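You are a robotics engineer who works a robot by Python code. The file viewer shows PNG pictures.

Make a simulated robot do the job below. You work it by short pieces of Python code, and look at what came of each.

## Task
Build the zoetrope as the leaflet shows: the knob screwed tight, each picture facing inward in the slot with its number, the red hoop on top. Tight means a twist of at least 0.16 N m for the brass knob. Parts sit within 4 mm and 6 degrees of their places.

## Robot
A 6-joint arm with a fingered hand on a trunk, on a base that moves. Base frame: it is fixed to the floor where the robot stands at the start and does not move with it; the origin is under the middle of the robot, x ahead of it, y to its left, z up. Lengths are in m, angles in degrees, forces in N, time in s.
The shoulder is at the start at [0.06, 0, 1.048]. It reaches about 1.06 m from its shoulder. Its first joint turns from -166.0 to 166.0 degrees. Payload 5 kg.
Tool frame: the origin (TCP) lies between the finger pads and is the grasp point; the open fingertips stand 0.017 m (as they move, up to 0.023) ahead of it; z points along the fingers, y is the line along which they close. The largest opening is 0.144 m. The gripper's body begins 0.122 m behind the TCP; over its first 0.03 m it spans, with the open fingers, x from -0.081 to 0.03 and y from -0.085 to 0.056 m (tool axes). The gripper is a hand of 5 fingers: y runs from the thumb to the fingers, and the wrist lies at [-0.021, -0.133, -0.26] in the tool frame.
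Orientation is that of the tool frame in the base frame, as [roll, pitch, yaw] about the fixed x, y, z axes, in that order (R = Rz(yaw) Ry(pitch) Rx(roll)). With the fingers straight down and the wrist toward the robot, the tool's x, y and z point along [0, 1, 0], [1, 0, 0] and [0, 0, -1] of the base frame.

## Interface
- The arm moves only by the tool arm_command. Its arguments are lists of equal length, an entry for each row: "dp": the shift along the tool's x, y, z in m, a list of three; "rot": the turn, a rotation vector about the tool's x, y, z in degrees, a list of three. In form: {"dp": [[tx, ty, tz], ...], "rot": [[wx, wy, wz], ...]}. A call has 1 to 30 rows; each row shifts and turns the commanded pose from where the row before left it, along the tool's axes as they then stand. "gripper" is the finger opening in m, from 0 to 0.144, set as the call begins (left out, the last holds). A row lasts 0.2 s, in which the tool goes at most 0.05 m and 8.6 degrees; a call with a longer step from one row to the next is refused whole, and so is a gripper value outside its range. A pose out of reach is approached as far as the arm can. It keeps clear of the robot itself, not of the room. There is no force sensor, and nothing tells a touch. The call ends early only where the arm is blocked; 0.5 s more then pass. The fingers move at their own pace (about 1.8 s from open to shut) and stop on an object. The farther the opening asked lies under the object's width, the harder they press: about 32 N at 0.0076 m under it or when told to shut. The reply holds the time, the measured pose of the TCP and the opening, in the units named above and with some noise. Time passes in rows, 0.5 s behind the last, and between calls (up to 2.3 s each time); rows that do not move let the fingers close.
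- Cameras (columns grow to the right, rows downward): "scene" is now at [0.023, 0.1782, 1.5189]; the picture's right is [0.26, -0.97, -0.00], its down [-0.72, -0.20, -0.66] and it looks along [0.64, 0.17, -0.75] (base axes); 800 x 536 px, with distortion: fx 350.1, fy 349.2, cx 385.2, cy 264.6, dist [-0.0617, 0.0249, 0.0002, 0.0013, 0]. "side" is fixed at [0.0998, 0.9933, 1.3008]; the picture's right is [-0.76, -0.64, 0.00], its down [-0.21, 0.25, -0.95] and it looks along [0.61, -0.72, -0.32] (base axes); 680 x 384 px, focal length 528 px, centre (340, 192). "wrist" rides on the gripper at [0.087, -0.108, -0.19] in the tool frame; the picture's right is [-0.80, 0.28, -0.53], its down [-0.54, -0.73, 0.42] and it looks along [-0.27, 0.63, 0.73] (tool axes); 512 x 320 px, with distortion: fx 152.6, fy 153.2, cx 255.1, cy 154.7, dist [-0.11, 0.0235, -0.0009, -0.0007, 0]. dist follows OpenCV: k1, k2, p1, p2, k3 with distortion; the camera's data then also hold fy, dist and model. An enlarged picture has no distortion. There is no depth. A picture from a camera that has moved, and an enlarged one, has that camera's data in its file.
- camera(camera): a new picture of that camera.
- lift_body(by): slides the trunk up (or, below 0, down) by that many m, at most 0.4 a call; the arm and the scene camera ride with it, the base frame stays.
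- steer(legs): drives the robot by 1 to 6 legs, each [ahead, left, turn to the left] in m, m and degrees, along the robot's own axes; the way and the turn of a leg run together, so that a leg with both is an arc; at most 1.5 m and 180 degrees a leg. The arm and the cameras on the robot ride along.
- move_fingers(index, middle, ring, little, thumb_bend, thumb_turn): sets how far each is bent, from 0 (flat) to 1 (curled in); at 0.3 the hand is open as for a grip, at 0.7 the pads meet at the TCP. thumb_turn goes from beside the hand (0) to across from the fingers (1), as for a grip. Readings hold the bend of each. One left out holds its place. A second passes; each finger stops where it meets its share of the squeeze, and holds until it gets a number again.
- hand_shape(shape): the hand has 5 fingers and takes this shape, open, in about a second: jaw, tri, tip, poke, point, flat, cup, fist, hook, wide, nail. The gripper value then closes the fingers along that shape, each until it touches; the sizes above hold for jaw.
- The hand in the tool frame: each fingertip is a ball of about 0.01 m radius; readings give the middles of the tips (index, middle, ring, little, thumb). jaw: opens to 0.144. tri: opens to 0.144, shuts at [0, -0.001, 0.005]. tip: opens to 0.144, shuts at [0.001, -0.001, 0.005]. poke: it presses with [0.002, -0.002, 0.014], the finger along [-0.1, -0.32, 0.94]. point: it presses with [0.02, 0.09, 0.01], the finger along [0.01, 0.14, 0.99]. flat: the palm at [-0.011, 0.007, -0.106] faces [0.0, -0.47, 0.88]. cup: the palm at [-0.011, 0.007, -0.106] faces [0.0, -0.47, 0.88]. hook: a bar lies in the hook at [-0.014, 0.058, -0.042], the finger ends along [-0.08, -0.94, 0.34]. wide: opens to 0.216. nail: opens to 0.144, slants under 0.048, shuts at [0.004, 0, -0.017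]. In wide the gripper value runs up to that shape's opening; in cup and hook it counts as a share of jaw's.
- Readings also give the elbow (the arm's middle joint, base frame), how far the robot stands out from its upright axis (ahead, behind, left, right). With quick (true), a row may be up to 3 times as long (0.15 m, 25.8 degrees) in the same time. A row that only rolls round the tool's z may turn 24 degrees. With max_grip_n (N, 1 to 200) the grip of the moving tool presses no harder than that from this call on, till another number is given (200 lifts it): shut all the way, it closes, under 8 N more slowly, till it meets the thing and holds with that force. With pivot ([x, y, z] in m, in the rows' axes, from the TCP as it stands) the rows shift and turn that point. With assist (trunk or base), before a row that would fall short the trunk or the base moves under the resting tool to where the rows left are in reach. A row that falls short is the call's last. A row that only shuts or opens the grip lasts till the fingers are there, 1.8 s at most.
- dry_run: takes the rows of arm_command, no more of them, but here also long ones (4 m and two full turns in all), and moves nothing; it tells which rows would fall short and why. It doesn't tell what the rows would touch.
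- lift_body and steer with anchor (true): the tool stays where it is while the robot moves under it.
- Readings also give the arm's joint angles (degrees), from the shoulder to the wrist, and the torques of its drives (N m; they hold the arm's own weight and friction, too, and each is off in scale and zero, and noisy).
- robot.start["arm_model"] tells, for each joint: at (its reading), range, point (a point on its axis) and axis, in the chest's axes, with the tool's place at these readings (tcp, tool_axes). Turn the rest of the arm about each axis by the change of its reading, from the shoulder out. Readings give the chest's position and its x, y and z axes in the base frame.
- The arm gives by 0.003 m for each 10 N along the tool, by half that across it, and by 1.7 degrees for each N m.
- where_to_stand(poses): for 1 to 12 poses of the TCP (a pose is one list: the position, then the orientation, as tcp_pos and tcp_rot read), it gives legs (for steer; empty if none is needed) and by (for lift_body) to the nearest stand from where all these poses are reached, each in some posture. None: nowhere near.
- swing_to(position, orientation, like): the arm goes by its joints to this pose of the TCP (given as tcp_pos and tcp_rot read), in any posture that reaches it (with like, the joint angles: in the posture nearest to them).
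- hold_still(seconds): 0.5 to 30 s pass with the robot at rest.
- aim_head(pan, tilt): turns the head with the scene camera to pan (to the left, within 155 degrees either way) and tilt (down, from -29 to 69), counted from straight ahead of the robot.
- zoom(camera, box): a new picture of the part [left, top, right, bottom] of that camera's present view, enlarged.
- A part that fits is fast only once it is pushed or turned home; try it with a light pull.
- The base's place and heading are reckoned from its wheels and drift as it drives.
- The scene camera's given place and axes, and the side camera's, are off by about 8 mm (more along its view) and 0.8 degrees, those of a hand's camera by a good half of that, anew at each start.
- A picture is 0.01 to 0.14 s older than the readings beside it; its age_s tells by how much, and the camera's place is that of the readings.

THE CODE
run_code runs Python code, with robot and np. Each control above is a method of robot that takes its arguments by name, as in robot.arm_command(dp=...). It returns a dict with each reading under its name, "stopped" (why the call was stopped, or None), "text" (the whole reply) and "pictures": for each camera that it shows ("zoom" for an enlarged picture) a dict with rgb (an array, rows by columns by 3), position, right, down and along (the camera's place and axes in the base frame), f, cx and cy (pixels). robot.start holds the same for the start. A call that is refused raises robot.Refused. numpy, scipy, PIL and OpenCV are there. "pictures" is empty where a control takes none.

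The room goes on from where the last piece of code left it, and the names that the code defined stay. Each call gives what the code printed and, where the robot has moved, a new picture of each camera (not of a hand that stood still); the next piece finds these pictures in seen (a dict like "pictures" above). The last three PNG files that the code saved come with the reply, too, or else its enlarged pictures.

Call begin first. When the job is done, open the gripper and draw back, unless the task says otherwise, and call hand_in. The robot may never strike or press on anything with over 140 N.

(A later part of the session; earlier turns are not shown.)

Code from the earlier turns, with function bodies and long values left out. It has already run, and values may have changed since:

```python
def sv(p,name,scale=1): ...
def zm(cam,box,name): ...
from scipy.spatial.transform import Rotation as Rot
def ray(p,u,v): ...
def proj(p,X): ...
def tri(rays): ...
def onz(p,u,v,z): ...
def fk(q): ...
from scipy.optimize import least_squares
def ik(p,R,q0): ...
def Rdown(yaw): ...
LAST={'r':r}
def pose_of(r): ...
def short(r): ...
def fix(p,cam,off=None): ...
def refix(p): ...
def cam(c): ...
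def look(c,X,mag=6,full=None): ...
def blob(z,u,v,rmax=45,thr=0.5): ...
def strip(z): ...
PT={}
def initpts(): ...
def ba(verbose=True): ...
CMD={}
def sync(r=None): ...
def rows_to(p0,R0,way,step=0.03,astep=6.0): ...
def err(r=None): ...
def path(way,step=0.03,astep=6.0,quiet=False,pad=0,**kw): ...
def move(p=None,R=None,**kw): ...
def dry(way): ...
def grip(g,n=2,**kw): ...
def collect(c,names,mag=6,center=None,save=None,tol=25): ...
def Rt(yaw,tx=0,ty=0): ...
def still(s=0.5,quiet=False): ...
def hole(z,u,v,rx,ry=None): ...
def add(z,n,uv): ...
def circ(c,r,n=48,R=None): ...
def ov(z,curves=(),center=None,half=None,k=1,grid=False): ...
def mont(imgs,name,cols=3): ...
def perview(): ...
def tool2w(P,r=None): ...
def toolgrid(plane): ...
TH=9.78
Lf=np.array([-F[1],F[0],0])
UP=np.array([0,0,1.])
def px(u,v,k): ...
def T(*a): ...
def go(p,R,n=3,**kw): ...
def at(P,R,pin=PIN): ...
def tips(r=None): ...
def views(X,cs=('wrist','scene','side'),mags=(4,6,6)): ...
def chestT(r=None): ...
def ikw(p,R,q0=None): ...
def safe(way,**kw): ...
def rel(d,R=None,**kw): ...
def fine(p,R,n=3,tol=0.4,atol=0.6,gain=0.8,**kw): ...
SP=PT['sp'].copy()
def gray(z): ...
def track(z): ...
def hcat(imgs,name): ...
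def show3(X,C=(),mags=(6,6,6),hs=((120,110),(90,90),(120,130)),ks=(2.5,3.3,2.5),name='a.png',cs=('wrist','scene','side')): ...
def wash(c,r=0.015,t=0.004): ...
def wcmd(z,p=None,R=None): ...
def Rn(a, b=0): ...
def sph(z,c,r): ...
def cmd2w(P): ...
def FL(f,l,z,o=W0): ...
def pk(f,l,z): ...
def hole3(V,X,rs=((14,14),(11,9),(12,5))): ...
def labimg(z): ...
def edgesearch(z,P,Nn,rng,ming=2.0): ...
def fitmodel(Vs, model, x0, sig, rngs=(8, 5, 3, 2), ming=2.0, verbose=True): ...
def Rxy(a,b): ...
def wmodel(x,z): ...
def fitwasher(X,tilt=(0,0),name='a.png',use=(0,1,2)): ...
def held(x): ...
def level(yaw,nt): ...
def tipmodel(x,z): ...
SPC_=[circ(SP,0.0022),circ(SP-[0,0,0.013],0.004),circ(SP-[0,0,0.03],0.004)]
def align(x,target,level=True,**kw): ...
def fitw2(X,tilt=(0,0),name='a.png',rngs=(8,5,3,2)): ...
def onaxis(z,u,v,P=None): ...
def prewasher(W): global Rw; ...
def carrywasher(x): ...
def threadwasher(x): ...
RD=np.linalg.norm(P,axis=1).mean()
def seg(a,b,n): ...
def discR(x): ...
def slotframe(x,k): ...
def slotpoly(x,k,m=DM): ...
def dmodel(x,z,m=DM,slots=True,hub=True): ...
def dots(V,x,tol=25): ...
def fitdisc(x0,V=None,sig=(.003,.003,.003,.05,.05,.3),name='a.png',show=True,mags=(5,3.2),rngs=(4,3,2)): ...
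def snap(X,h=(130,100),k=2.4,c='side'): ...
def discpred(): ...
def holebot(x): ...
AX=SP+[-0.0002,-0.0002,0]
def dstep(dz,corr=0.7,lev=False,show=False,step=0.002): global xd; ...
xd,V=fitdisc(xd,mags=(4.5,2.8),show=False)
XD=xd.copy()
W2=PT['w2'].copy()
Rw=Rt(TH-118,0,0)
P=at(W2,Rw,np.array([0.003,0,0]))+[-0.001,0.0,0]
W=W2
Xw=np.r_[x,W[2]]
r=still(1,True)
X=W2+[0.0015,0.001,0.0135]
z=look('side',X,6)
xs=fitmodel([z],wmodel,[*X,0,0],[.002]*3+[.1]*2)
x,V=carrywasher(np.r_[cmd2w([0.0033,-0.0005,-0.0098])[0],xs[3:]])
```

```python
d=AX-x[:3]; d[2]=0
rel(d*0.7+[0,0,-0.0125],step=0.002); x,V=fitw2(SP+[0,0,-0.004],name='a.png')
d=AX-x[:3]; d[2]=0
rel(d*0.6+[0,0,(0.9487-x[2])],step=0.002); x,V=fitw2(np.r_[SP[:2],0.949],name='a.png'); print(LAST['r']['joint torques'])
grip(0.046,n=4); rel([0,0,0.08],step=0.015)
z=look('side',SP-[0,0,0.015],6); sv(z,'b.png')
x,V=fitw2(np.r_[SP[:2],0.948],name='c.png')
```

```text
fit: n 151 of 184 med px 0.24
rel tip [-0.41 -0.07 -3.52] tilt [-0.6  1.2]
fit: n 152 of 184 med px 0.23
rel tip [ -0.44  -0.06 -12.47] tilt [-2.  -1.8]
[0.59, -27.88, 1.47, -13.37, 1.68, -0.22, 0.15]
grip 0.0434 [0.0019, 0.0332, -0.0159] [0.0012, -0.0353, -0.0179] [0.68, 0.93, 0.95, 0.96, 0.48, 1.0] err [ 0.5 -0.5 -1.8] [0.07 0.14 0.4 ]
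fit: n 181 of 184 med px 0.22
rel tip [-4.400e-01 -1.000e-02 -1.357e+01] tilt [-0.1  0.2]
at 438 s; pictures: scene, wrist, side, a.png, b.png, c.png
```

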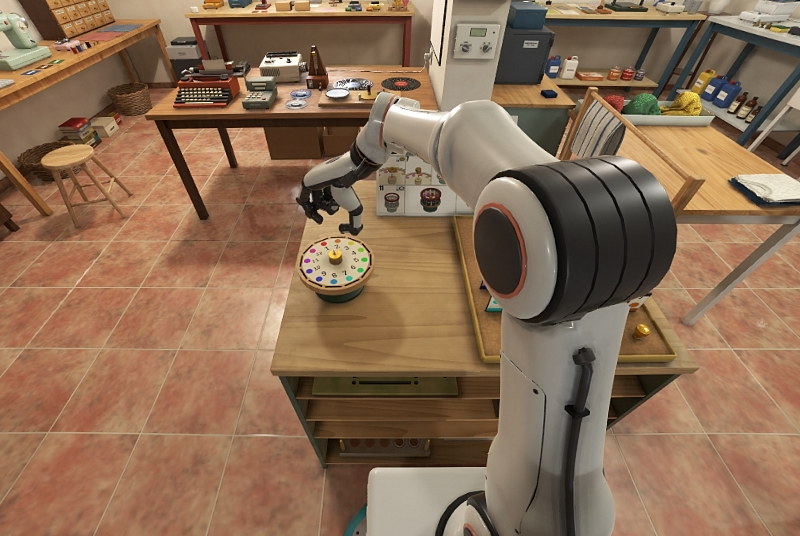

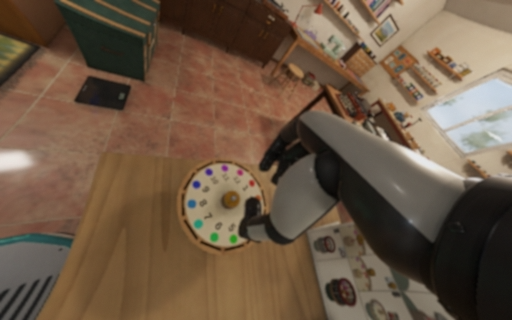

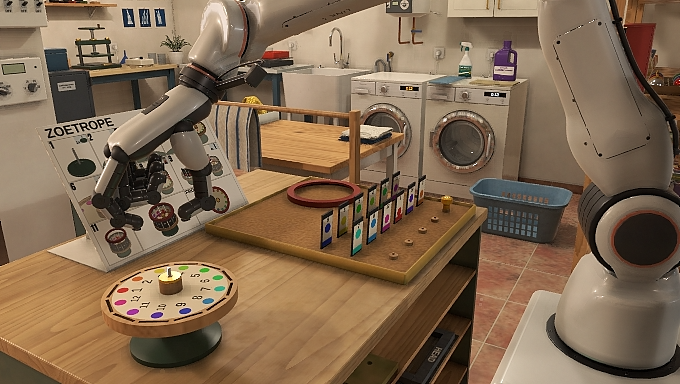

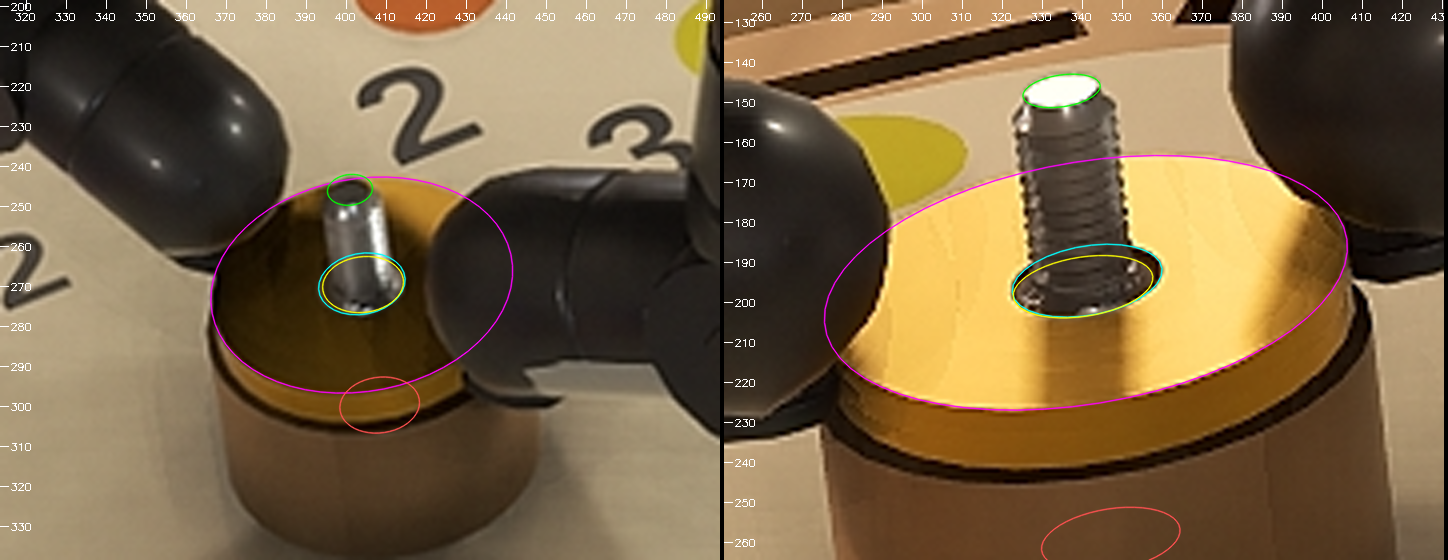

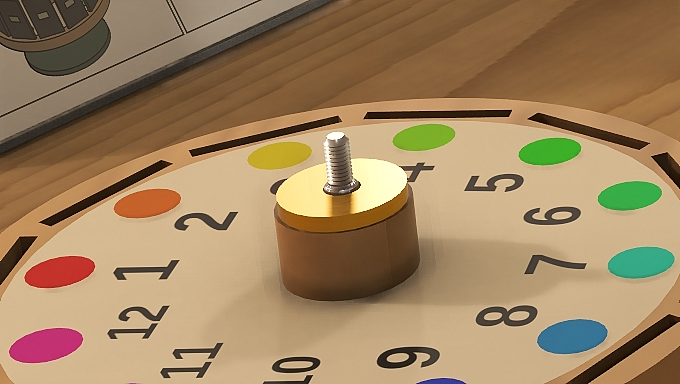

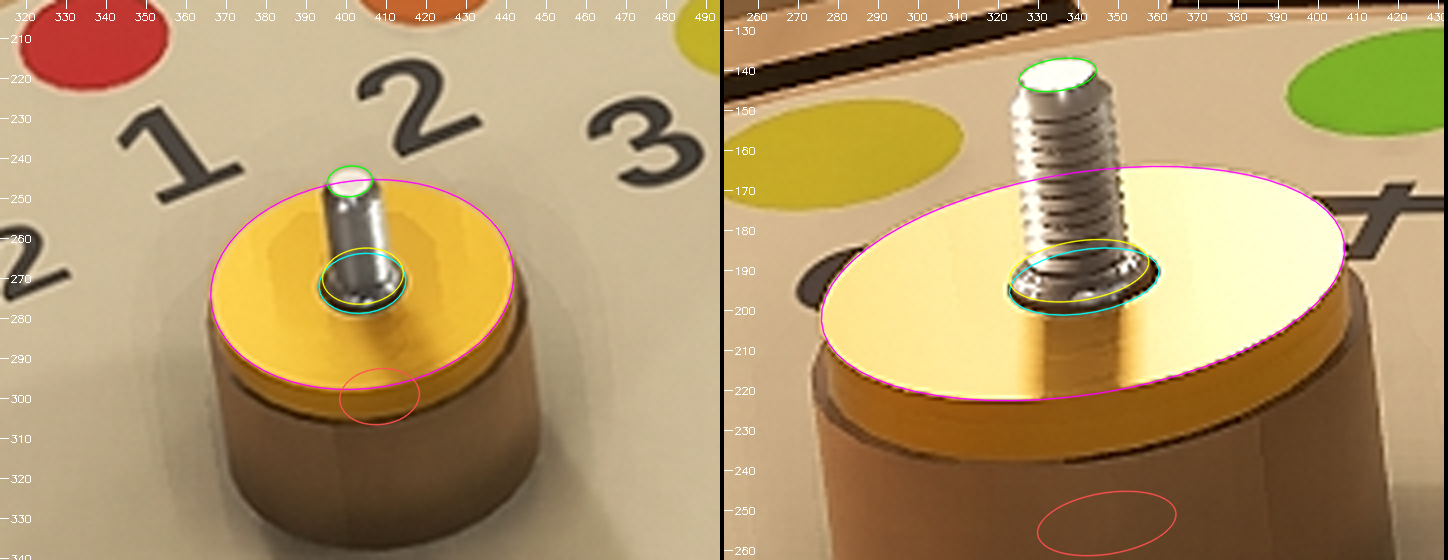

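```python
rel([0,0,0.03]); robot.hand_shape(shape='tip'); still(1.0,True); grip(0.044,n=4)
KN=W2-Lf*0.0746; KN[2]=0.8875
Rw=Rt(TH-90,0,0)
P=at(KN,Rw,np.array([0,0,0.005]))+[-0.002,0,0]
safe([([0.70,0.40,1.06],Rt(10)),(P+[0,0.05,0.14],Rw),(P+[0,0,0.10],Rw)],quiet=True)
move(P+[0,0,0.035],Rw,step=0.012,pad=1)
V=views(KN,mags=(6,6,6)); V[0]=wcmd(V[0])
C=[circ([*KN[:2],0.893],0.014),circ([*KN[:2],0.882],0.014),circ([*KN[:2],0.866],0.008)]
hcat([ov(V[0],C,KN,(100,100),4.5,True),ov(V[2],C,KN,(90,90),5,True)],'a.png')
```

```text
grip 0.0444 [0.0001, 0.032, 0.0058] [-0.0002, -0.0342, 0.0042] [0.57, 0.93, 0.95, 0.96, 0.58, 1.0] err [ 1.4 -1.  -2.1] [0.07 0.14 0.4 ]
t=452.1 tcp=[0.6731, -0.0699, 0.927] rot=[-179.9, 0.5, 10.0] gap=0.0444 q=[37.3, 10.3, 0.0, 114.3, -59.3, 48.3, 72.3] stop=None trunk=1.0478 err [ 3.1  0.1 -0.5] [0.01 0.51 0.22]
at 452 s; pictures: scene, wrist, side, a.png
```

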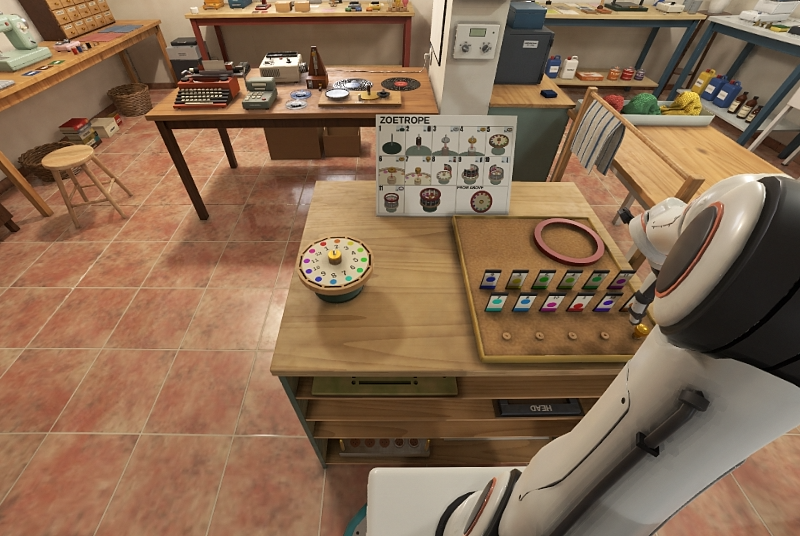

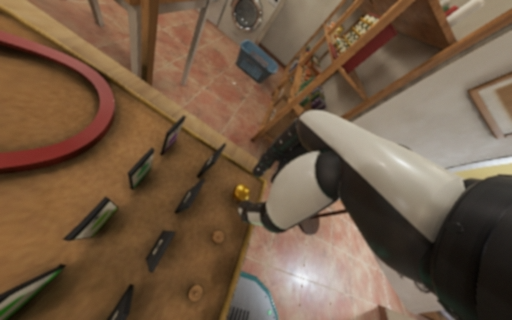

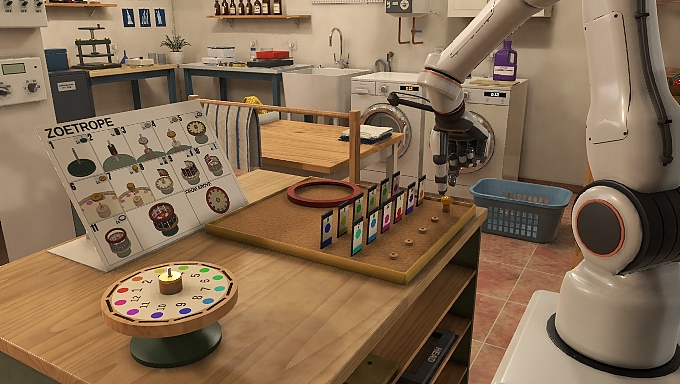

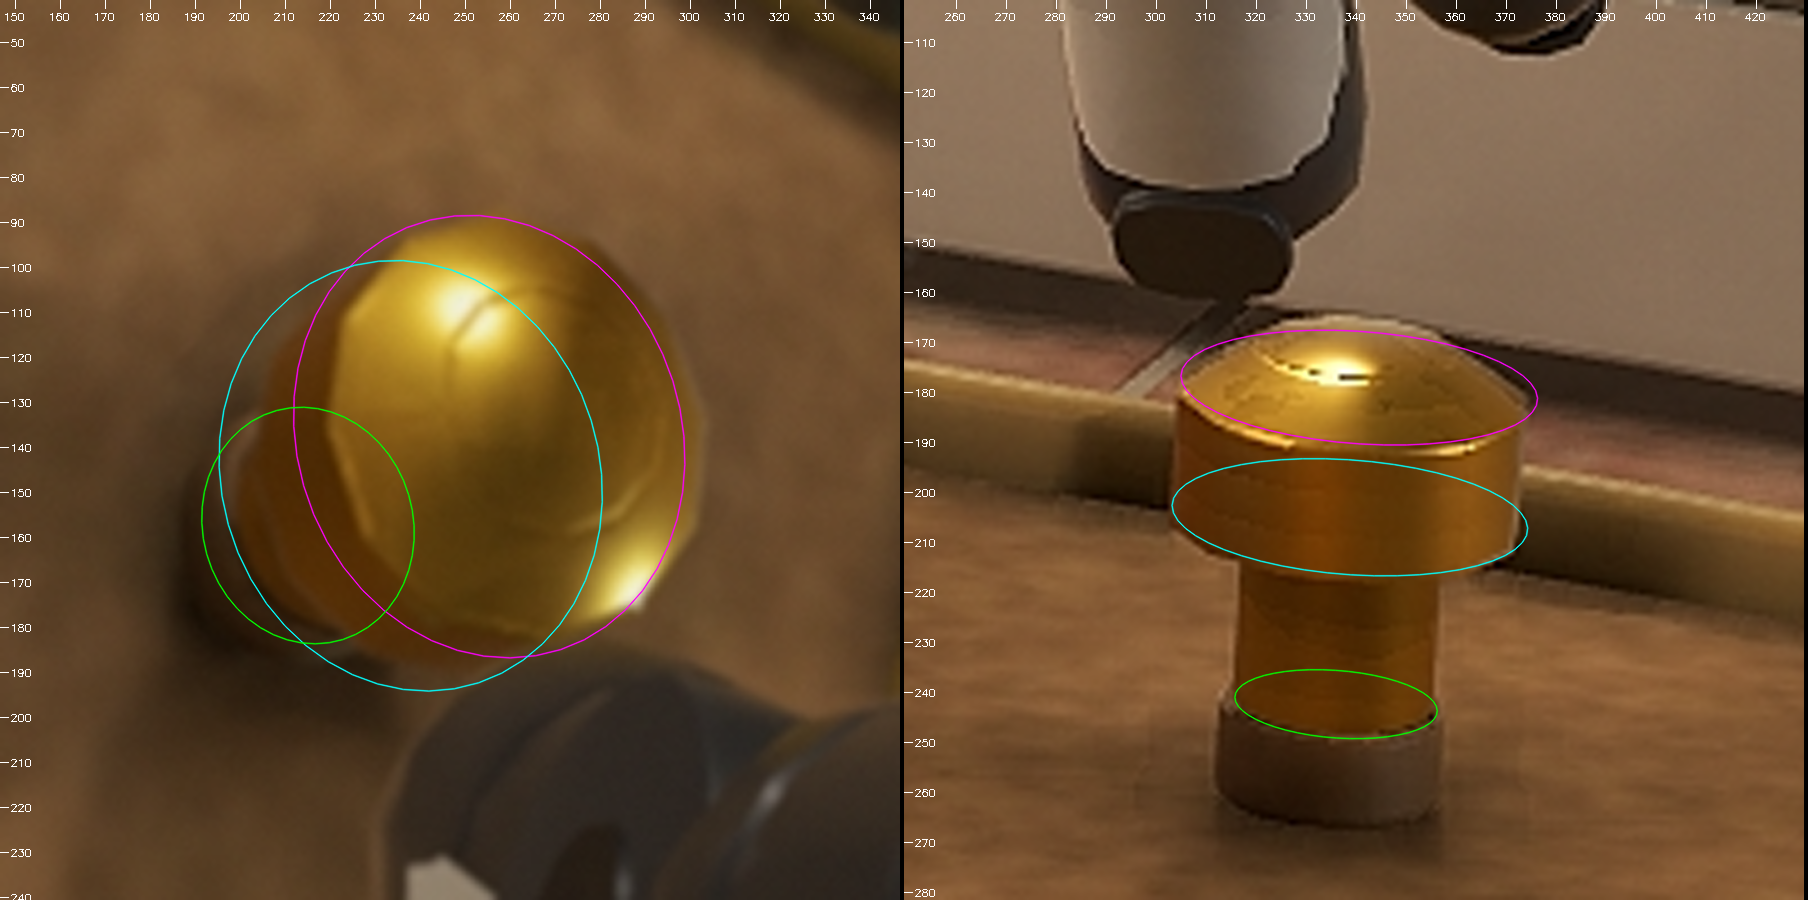

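```python
def sil(c0,c1,r,z,n=8):
    a=c1-c0; a/=np.linalg.norm(a); d=(c0+c1)/2-z['position']; s=np.cross(a,d); s/=np.linalg.norm(s)
    return [seg(c0+s*r*g,c1+s*r*g,n) for g in (1,-1)]
def arc(c,r,R,z,near=True,span=80,n=16):
    d=R.T@(z['position']-c); a0=np.arctan2(d[1],d[0])+(0 if near else np.pi); a=a0+np.radians(np.linspace(-span,span,n))
    return c+np.stack([r*np.cos(a),r*np.sin(a),0*a],1)@R.T
def kmodel(x,z,neck=True):
    # x[:3] = centre of the neck's bottom
    R=Rxy(x[3],x[4]); n=R@UP; b=np.array(x[:3]); h0=b+n*0.0157; h1=b+n*0.0263
    L=[arc(h0,0.0133,R,z),arc(h1,0.0133,R,z)]+sil(h0,h1,0.0133,z,5)
    if z['cam']!='wrist' and neck: L+=[arc(b,0.008,R,z)]+sil(b,b+n*0.009,0.008,z,6)
    if z['cam']!='side': L+=[arc(h1,0.0133,R,z,False,70)]
    return L
KB=np.r_[KN[:2],0.866]
xs=fitmodel([V[2]],lambda x,z:kmodel([*x,0,0],z),KB,[.001,.001,.002]); print((xs-KB)*1000); KB=xs
xw=fitmodel([V[0]],lambda x,z:kmodel([*x,KB[2],0,0],z),KB[:2]+[-0.0015,0],[.002,.002]); print((xw-KB[:2])*1000)
Rk=Rt(TH-90,-2.5,0); PKN=np.array([0.0002,0.0,0.005])
G=np.r_[xw,KB[2]+0.0212]
move(at(G+[0,0,0.01],Rk,PKN),Rk,step=0.008,quiet=True); move(at(G,Rk,PKN),Rk,step=0.004,pad=1)
V=views(G); V[0]=wcmd(V[0]); ft=cmd2w(np.array(LAST['r']['fingertips'])[[0,4]])
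hcat([ov(V[0],kmodel([*xw,KB[2],0,0],V[0]),G,(130,130),3.4,True),ov(V[2],kmodel([*KB,0,0],V[2])+[sph(V[2],ft[0],0.009),sph(V[2],ft[1],0.0105)],G,(90,90),5,True)],'a.png')
```

```text
fit: n 69 of 70 med px 0.42
[ 0.42324774  0.04037932 -0.4349162 ]
fit: n 53 of 58 med px 0.3
[-1.91560327 -2.09995834]
t=454.5 tcp=[0.6727, -0.0727, 0.8917] rot=[177.6, 0.2, 9.9] gap=0.0444 q=[36.5, 13.0, 0.0, 117.5, -67.8, 44.4, 84.5] stop=None trunk=1.0478 err [ 2.4 -0.8 -0.1] [0.06 0.21 0.12]
at 454 s; pictures: scene, wrist, side, a.png
```

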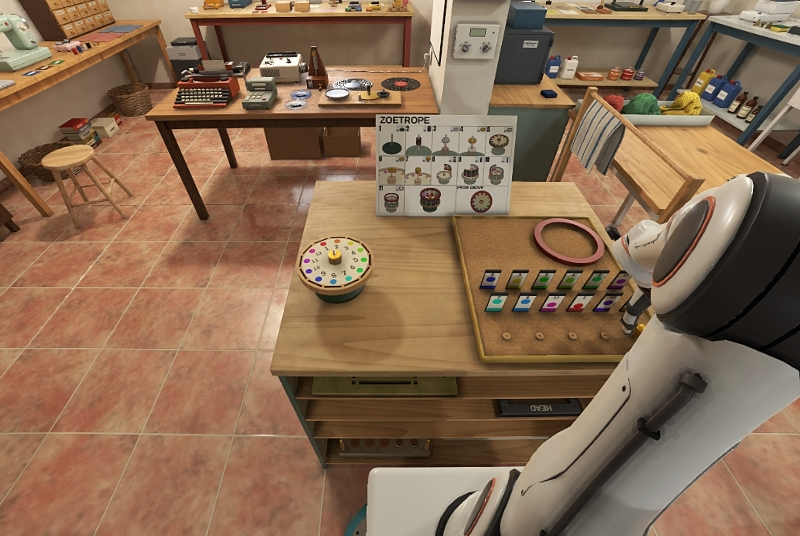

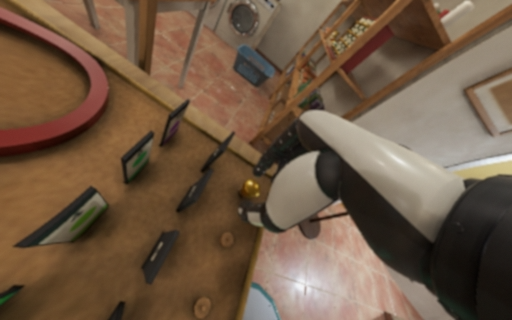

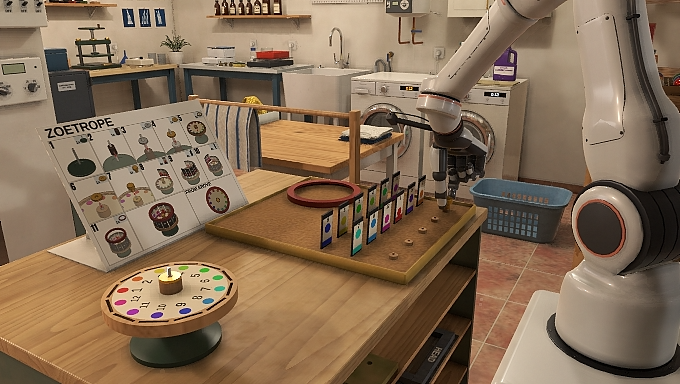

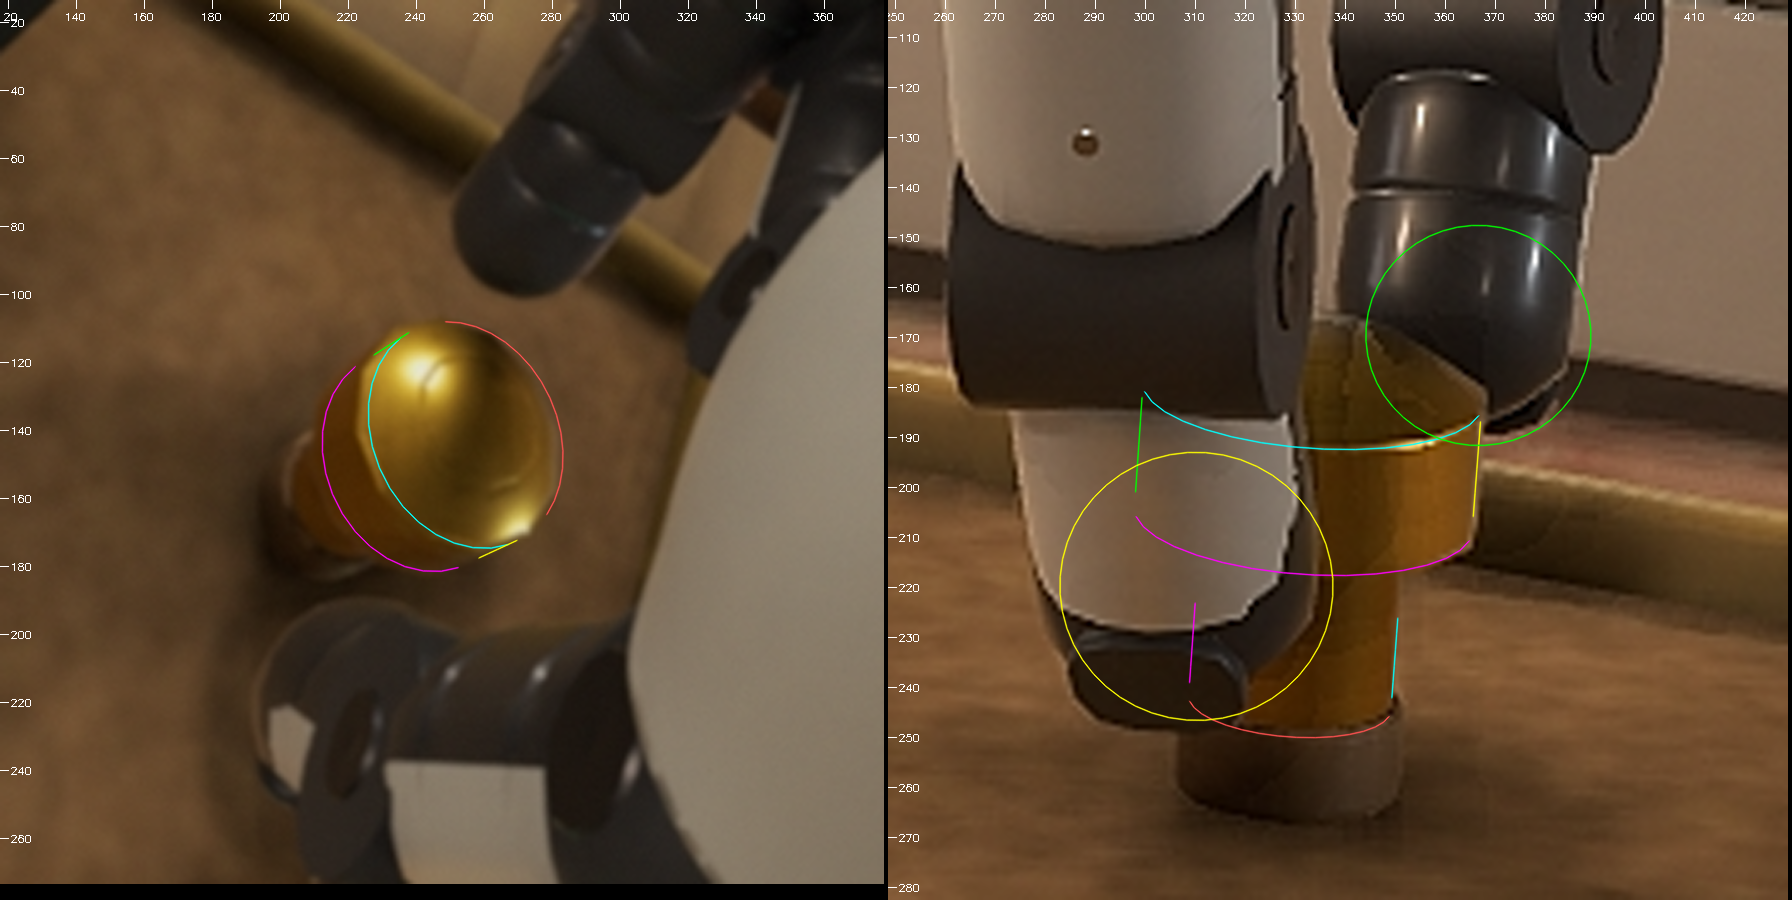

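```python
rel([0,0,-0.001])
r=grip(0.0,n=8,max_grip_n=5)
rel([0,0,0.003],step=0.0015); r=still(0.5,True); print(r['finger_gap'])
z=look('side',G,6); x1=fitmodel([z],kmodel,[*(KB+[0,0,0.002]),0,0],[.001,.001,.002,.1,.1]); print((x1[:3]-KB)*1000,np.degrees(x1[3:]))
rel([0,0,0.012],step=0.003); r=still(1,True); print(r['finger_gap'],r['fingertips'])
V=views(G+[0,0,0.01]); V[0]=wcmd(V[0]); x2=fitmodel([V[2]],kmodel,x1+[0,0,0.012,0,0],[.001,.001,.002,.1,.1]); print((x2[:3]-KB)*1000,np.degrees(x2[3:]))
hcat([ov(V[0],[],G+[0,0,0.01],(130,130),2.4,True),ov(z,kmodel(x1,z),G,(80,80),3.8,True),ov(V[2],kmodel(x2,V[2]),G+[0,0,0.005],(80,80),3.8,True)],'a.png')
```

```text
grip 0.0252 [0.0013, 0.0212, 0.0058] [0.0002, -0.0253, 0.0032] [0.64, 1.0, 1.0, 1.0, 0.62, 1.0] err [2.8 0.5 0.1] [0.06 0.21 0.12]
0.0252
fit: n 48 of 70 med px 0.23
[0.30483059 0.06973416 3.14074465] [ 0.56903132 -1.53736985]
0.0252 [[0.0013, 0.0212, 0.0058], [-0.012, -0.0042, -0.081], [-0.0352, -0.0066, -0.0909], [-0.0519, -0.0078, -0.0996], [0.0002, -0.0253, 0.0032]]
fit: n 46 of 70 med px 0.29
[ 0.27826513 -0.02490291 16.06972379] [ 1.71487489 -2.25176889]
at 461 s; pictures: scene, wrist, side, a.png
```

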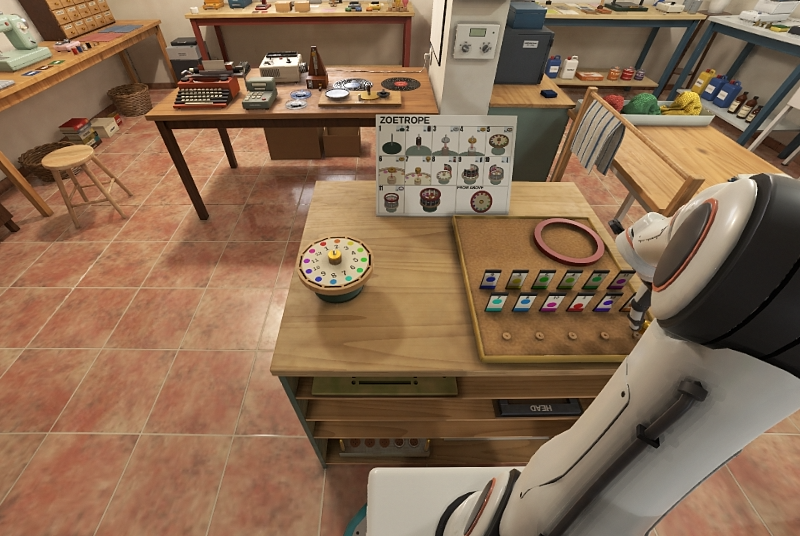

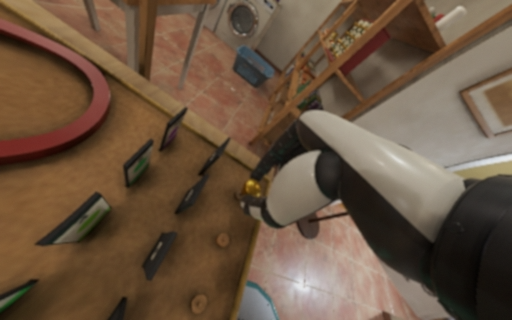

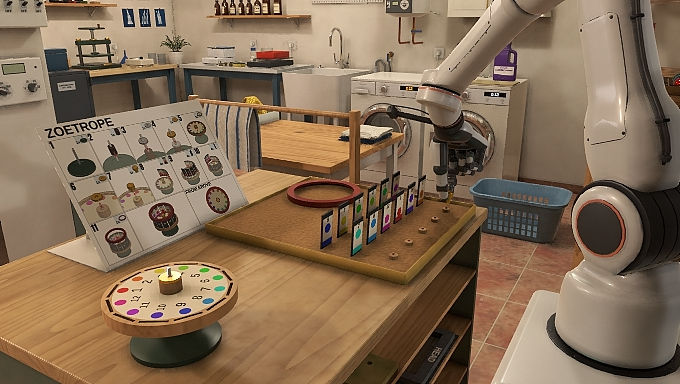

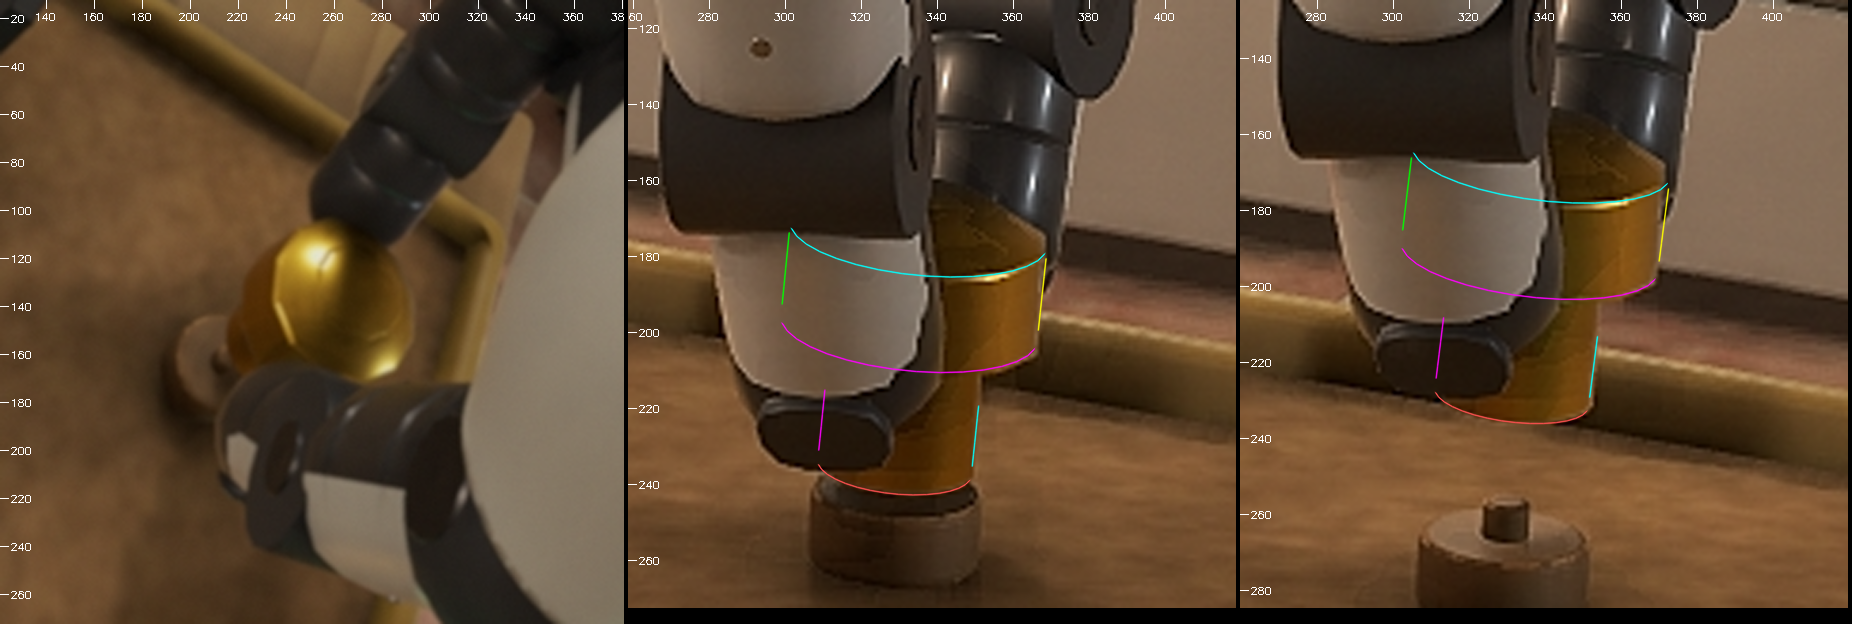

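```python
ck=np.array([0.0003,-0.0005,0.005])+Rk.T@np.array([0,0,-0.0212]); nk=Rk.T@UP
rel([0,0,0.12],step=0.015)
Rp=level(70,nk)
safe([(at([0.68,0.35,1.03],level(-20,nk),ck),level(-20,nk)),(at(SP+[0,0,0.05],Rp,ck),Rp)],step=0.02,astep=5,quiet=True)
move(at(SP+[0.0,0.002,0.016],Rp,ck),Rp,step=0.008,pad=1)
def fitknob(X,tilt=(0,0),name='a.png',rngs=(10,6,3,2),sig=(.002,.002,.003,.08,.08)):
    V=views(np.array(X)+[0,0,0.008],cs=('scene','side'),mags=(6,6)); x=fitmodel(V,kmodel,[*X,*tilt],sig,rngs=rngs,verbose=False)
    if name: hcat([ov(z,[(c,1) for c in kmodel(x,z)]+[(c,0) for c in SPC_[:2]],x[:3]+[0,0,0.008],h,k,True) for z,h,k in zip(V,((90,80),(140,130)),(4.5,2.8))],name)
    print('knob rel tip',((x[:3]-AX)*1000).round(2),'tilt',np.degrees(x[3:]).round(1)); return x,V
xk,V=fitknob(SP+[0,0,0.014])
```

```text
t=475.1 tcp=[0.7249, 0.6413, 1.0039] rot=[177.5, -0.1, 160.2] gap=0.0233 q=[-15.5, 15.7, 0.0, 96.5, 25.8, 52.0, -81.3] stop=None trunk=1.0479 err [ 0.3 -1.2  0.5] [0.03 0.09 0.2 ]
knob rel tip [ 2.44  0.92 12.75] tilt [1.4 0.9]
at 475 s; pictures: scene, wrist, side, a.png
```

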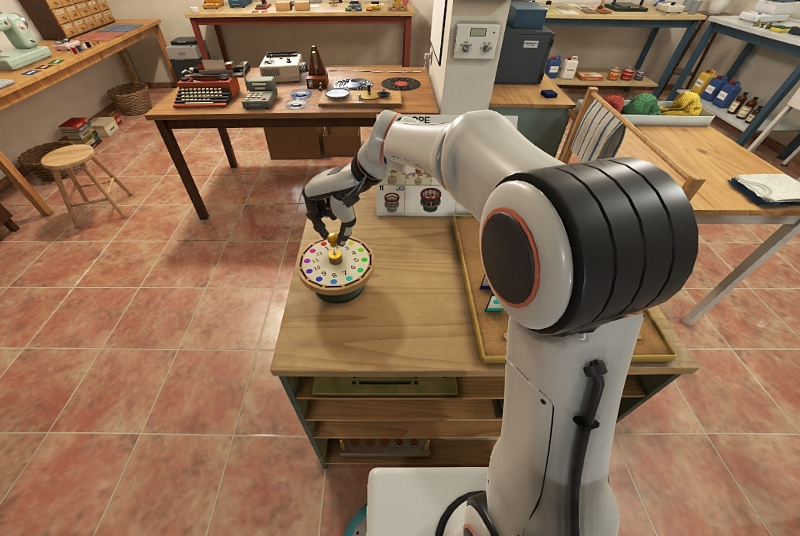

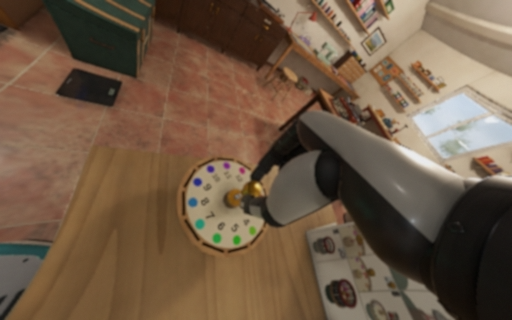

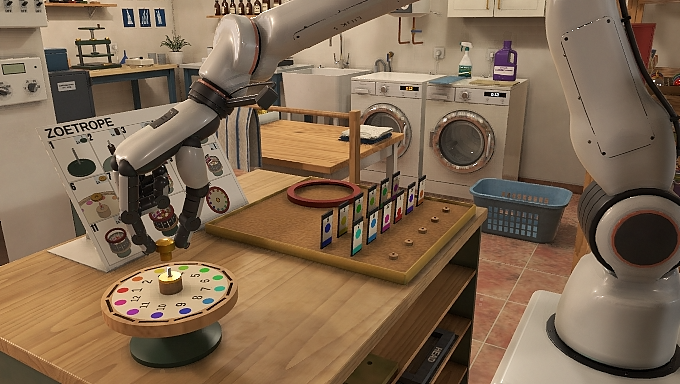

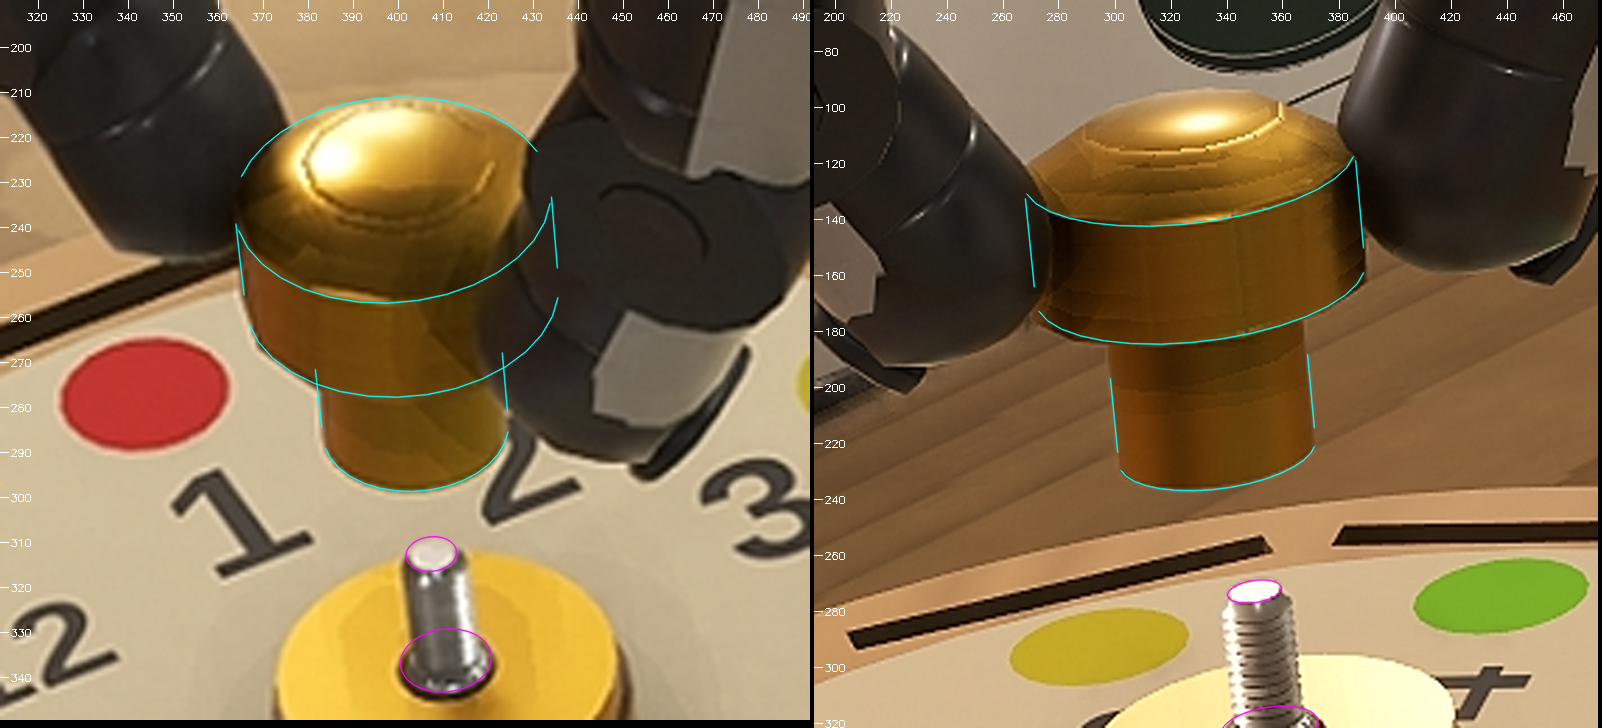

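```python
XD,_=fitdisc(XD,mags=(4.5,2.8),show=False)
def handpose(xd=None,mag=2.6,tol=30,verbose=True,d0=np.zeros(6)):
    xd=XD if xd is None else xd
    z=look('wrist',xd[:3],mag); p0,R0=CMD['p'],CMD['R']; sig=np.array([.003]*3+[.006]*3)
    def pose(y): y=y*sig; return p0+y[:3],Rot.from_rotvec(y[3:]).as_matrix()@R0
    y=d0/sig
    for it in range(2):
        D=dots([wcmd(z,*pose(y))],xd,tol)
        if len(D)<4: print('few',len(D)); return None
        P=np.array([xd[:3]+slotframe(xd,k)[:,0]*RD for _,k,_ in D]); U=np.array([uv for _,_,uv in D])
        s=least_squares(lambda y:np.r_[((proj(wcmd(z,*pose(y)),P)-U)/0.2).ravel(),y],y); y=s.x
    if verbose: print('hand-cmd mm',(y*sig*1000)[:3].round(2),'deg',np.degrees((y*sig)[3:]).round(2),'n',len(D),'res',(abs(s.fun[:-6]).mean()*0.2).round(2),'read',*err())
    return pose(y)
pa,Ra=handpose()
ck_true=Ra.T@(xk[:3]-pa); nk_true=Ra.T@Rxy(xk[3],xk[4])@UP; print('knob in (camera-defined) tool',ck_true.round(4),nk_true.round(3))
Rk0=lambda yaw: Rot.from_euler('z',yaw,degrees=True).as_matrix()@level(0,(nk+nk_true)/np.linalg.norm(nk+nk_true))
print(dry([(at(AX+[0,0,0.014],Rk0(y),ck_true),Rk0(y)) for y in (100,130,100,60,20,-20,-60,-100)]))
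```

```text
dots 23 res 0.18
disc [0.724  0.6402 0.926 ] rel tip [ -0.25  -0.11 -35.13] tilt,angle [-0.13  0.33 42.08]
hand-cmd mm [ 0.75 -1.79 -0.69] deg [0.11 0.18 0.03] n 9 res 0.04 read [ 0.3 -1.2  0.5] [0.03 0.09 0.2 ]
knob in (camera-defined) tool [-0.001  -0.0006  0.0288] [-0.02   0.027 -0.999]
would fall short: row 13 (row 13: joint 5 at its end (1 is at the shoulder); short by 0.002 m and 4.0 degrees; the last pose is in reach with the trunk moved by 0.05 m; with assist the robot looks for a place from which the rows are in reach)
fingertips at the last pose, as now bent (base frame): [[0.724, 0.619, 0.999], [0.717, 0.648, 1.085], [0.695, 0.655, 1.095], [0.679, 0.66, 1.103], [0.731, 0.663, 0.999]]
at 475 s; pictures: scene, wrist, side, 1002_zoom.png, 1004_zoom.png, 1006_zoom.png
```

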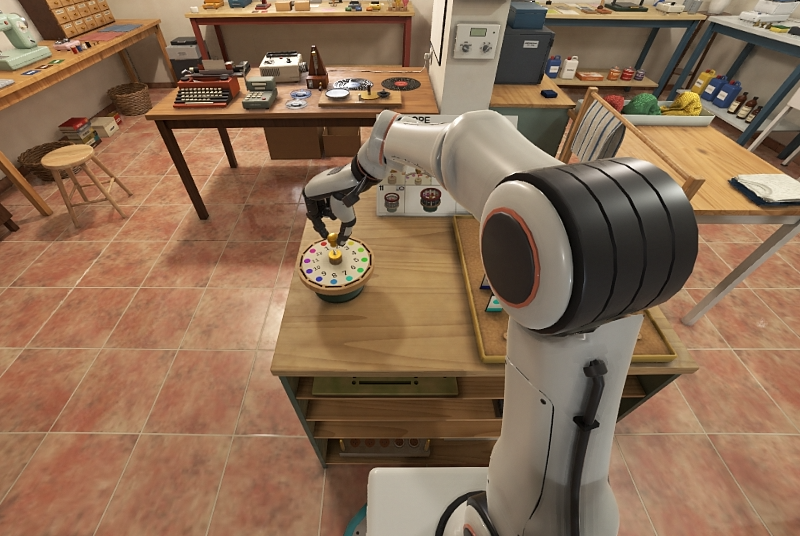

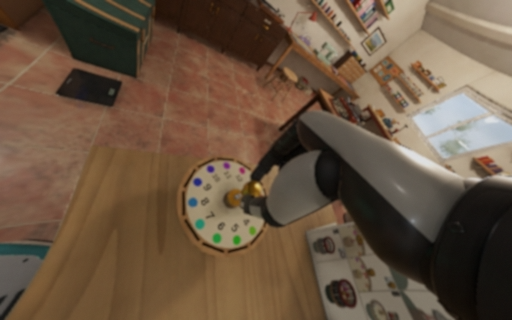

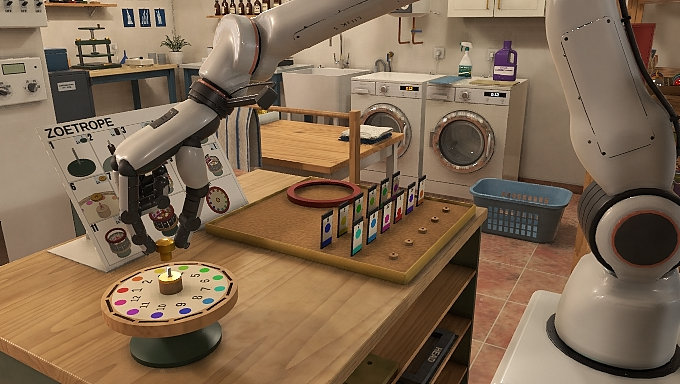

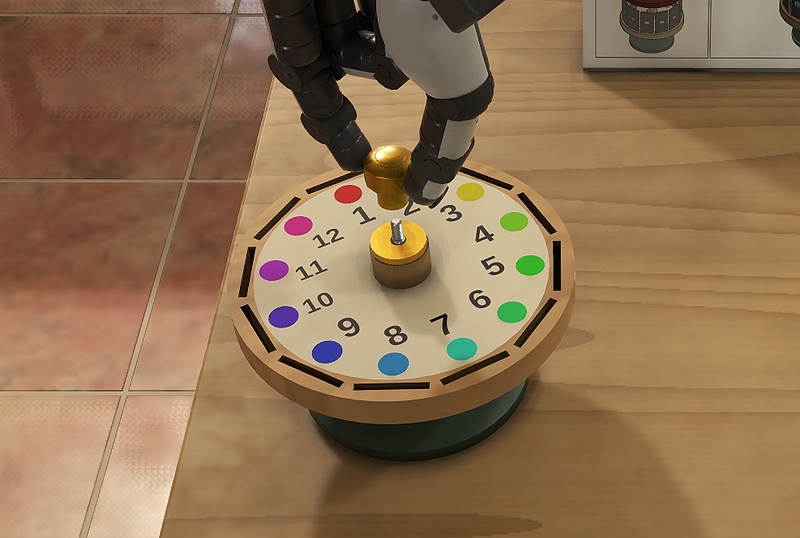

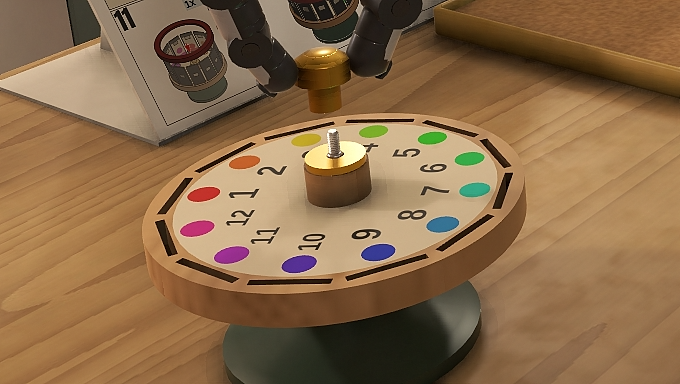

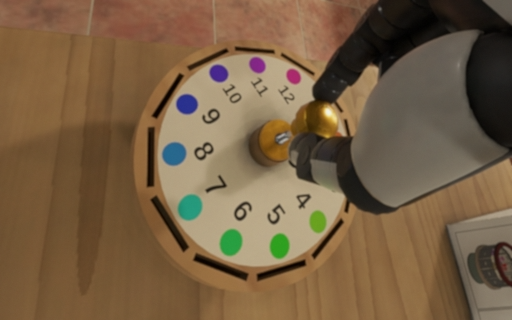

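```python
def kpose(yaw,zb,corr=np.zeros(3)): R=Rk0(yaw); return (at(np.r_[AX[:2],zb],R,ck_true)+corr,R)
ZB=SP[2]+0.012
safe([kpose(y,ZB) for y in (90,110,125)],astep=5,quiet=True)
TAB={}
for y in (120,100,80,60,40,20,0,-20,-40,-60):
    path([kpose(y,ZB)],astep=5,quiet=True,pad=1)
    h=handpose(verbose=False)
    if h is None: continue
    pa,Ra=h; e_=pa+Ra@ck_true-np.r_[AX[:2],ZB]; TAB[y]=e_
    print(y,(e_*1000).round(2),np.degrees(Rot.from_matrix(Ra@CMD['R'].T).as_rotvec()).round(2),'read',err()[0],LAST['r']['joint angles'],LAST['r']['joint torques'][-3:])
xk,V=fitknob(np.r_[AX[:2],ZB]+TAB[-60])
```

```text
120 [ 1.78 -2.12 -1.51] [0.06 0.76 0.06] read [ 2.2 -1.1  0.4] [-13.1, 35.4, 0.0, 67.8, 7.9, 101.0, -135.2] [2.63, 1.56, 0.25]
100 [ 1.38 -3.02 -1.44] [ 0.08  0.51 -0.22] read [ 1.3 -1.5  1.5] [-12.8, 26.2, 0.0, 81.8, 18.6, 80.0, -114.8] [2.55, 0.83, 0.18]
80 [ 0.89 -2.79 -1.05] [0.12 0.39 0.11] read [ 1.6 -1.6  1.9] [-14.2, 18.7, 0.0, 92.5, 24.6, 61.1, -93.6] [1.99, 0.18, 0.17]
60 [ 1.47 -2.33 -1.53] [0.25 0.27 0.05] read [ 2.1 -2.5 -1.3] [-17.4, 12.7, 0.0, 100.6, 22.8, 43.1, -66.0] [1.39, -1.09, 0.2]
40 [ 0.83 -2.24 -0.8 ] [-0.02  0.2   0.13] read [ 1.  -0.8  1.2] [-22.7, 9.3, 0.0, 104.8, 1.3, 32.0, -22.7] [0.33, -2.34, 0.25]
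20 [ 0.9  -1.88 -0.69] [-0.33  0.04 -0.08] read [ 0.9 -0.9  1.3] [-28.8, 9.1, 0.0, 105.0, -33.5, 35.9, 26.4] [-0.81, -2.23, 0.19]
0 [ 0.03 -1.38 -0.58] [-0.3   0.25  0.15] read [ 1.5 -1.3  1.5] [-34.0, 12.2, 0.0, 101.0, -52.8, 51.7, 53.2] [-1.8, -1.44, 0.23]
-20 [ 1.22 -1.78 -1.34] [-0.39  0.15 -0.21] read [ 1.7 -1.9  0.3] [-37.5, 18.0, 0.0, 93.5, -62.0, 70.7, 67.1] [-2.51, -1.03, 0.2]
-40 [ 0.84 -0.78 -1.49] [-0.31  0.42  0.11] read [ 1.4 -1.4 -0.2] [-39.0, 25.4, 0.0, 82.9, -66.8, 90.2, 73.7] [-2.75, -0.7, 0.21]
-60 [ 1.18 -0.63 -1.15] [-0.41  0.19 -0.12] read [ 1.1 -1.6  0.1] [-39.0, 34.2, 0.0, 69.7, -72.5, 111.3, 76.9] [-2.67, -0.58, 0.17]
knob rel tip [ 2.29 -1.64  9.96] tilt [ 2.8 -4.7]
at 491 s; pictures: scene, wrist, side, a.png
```

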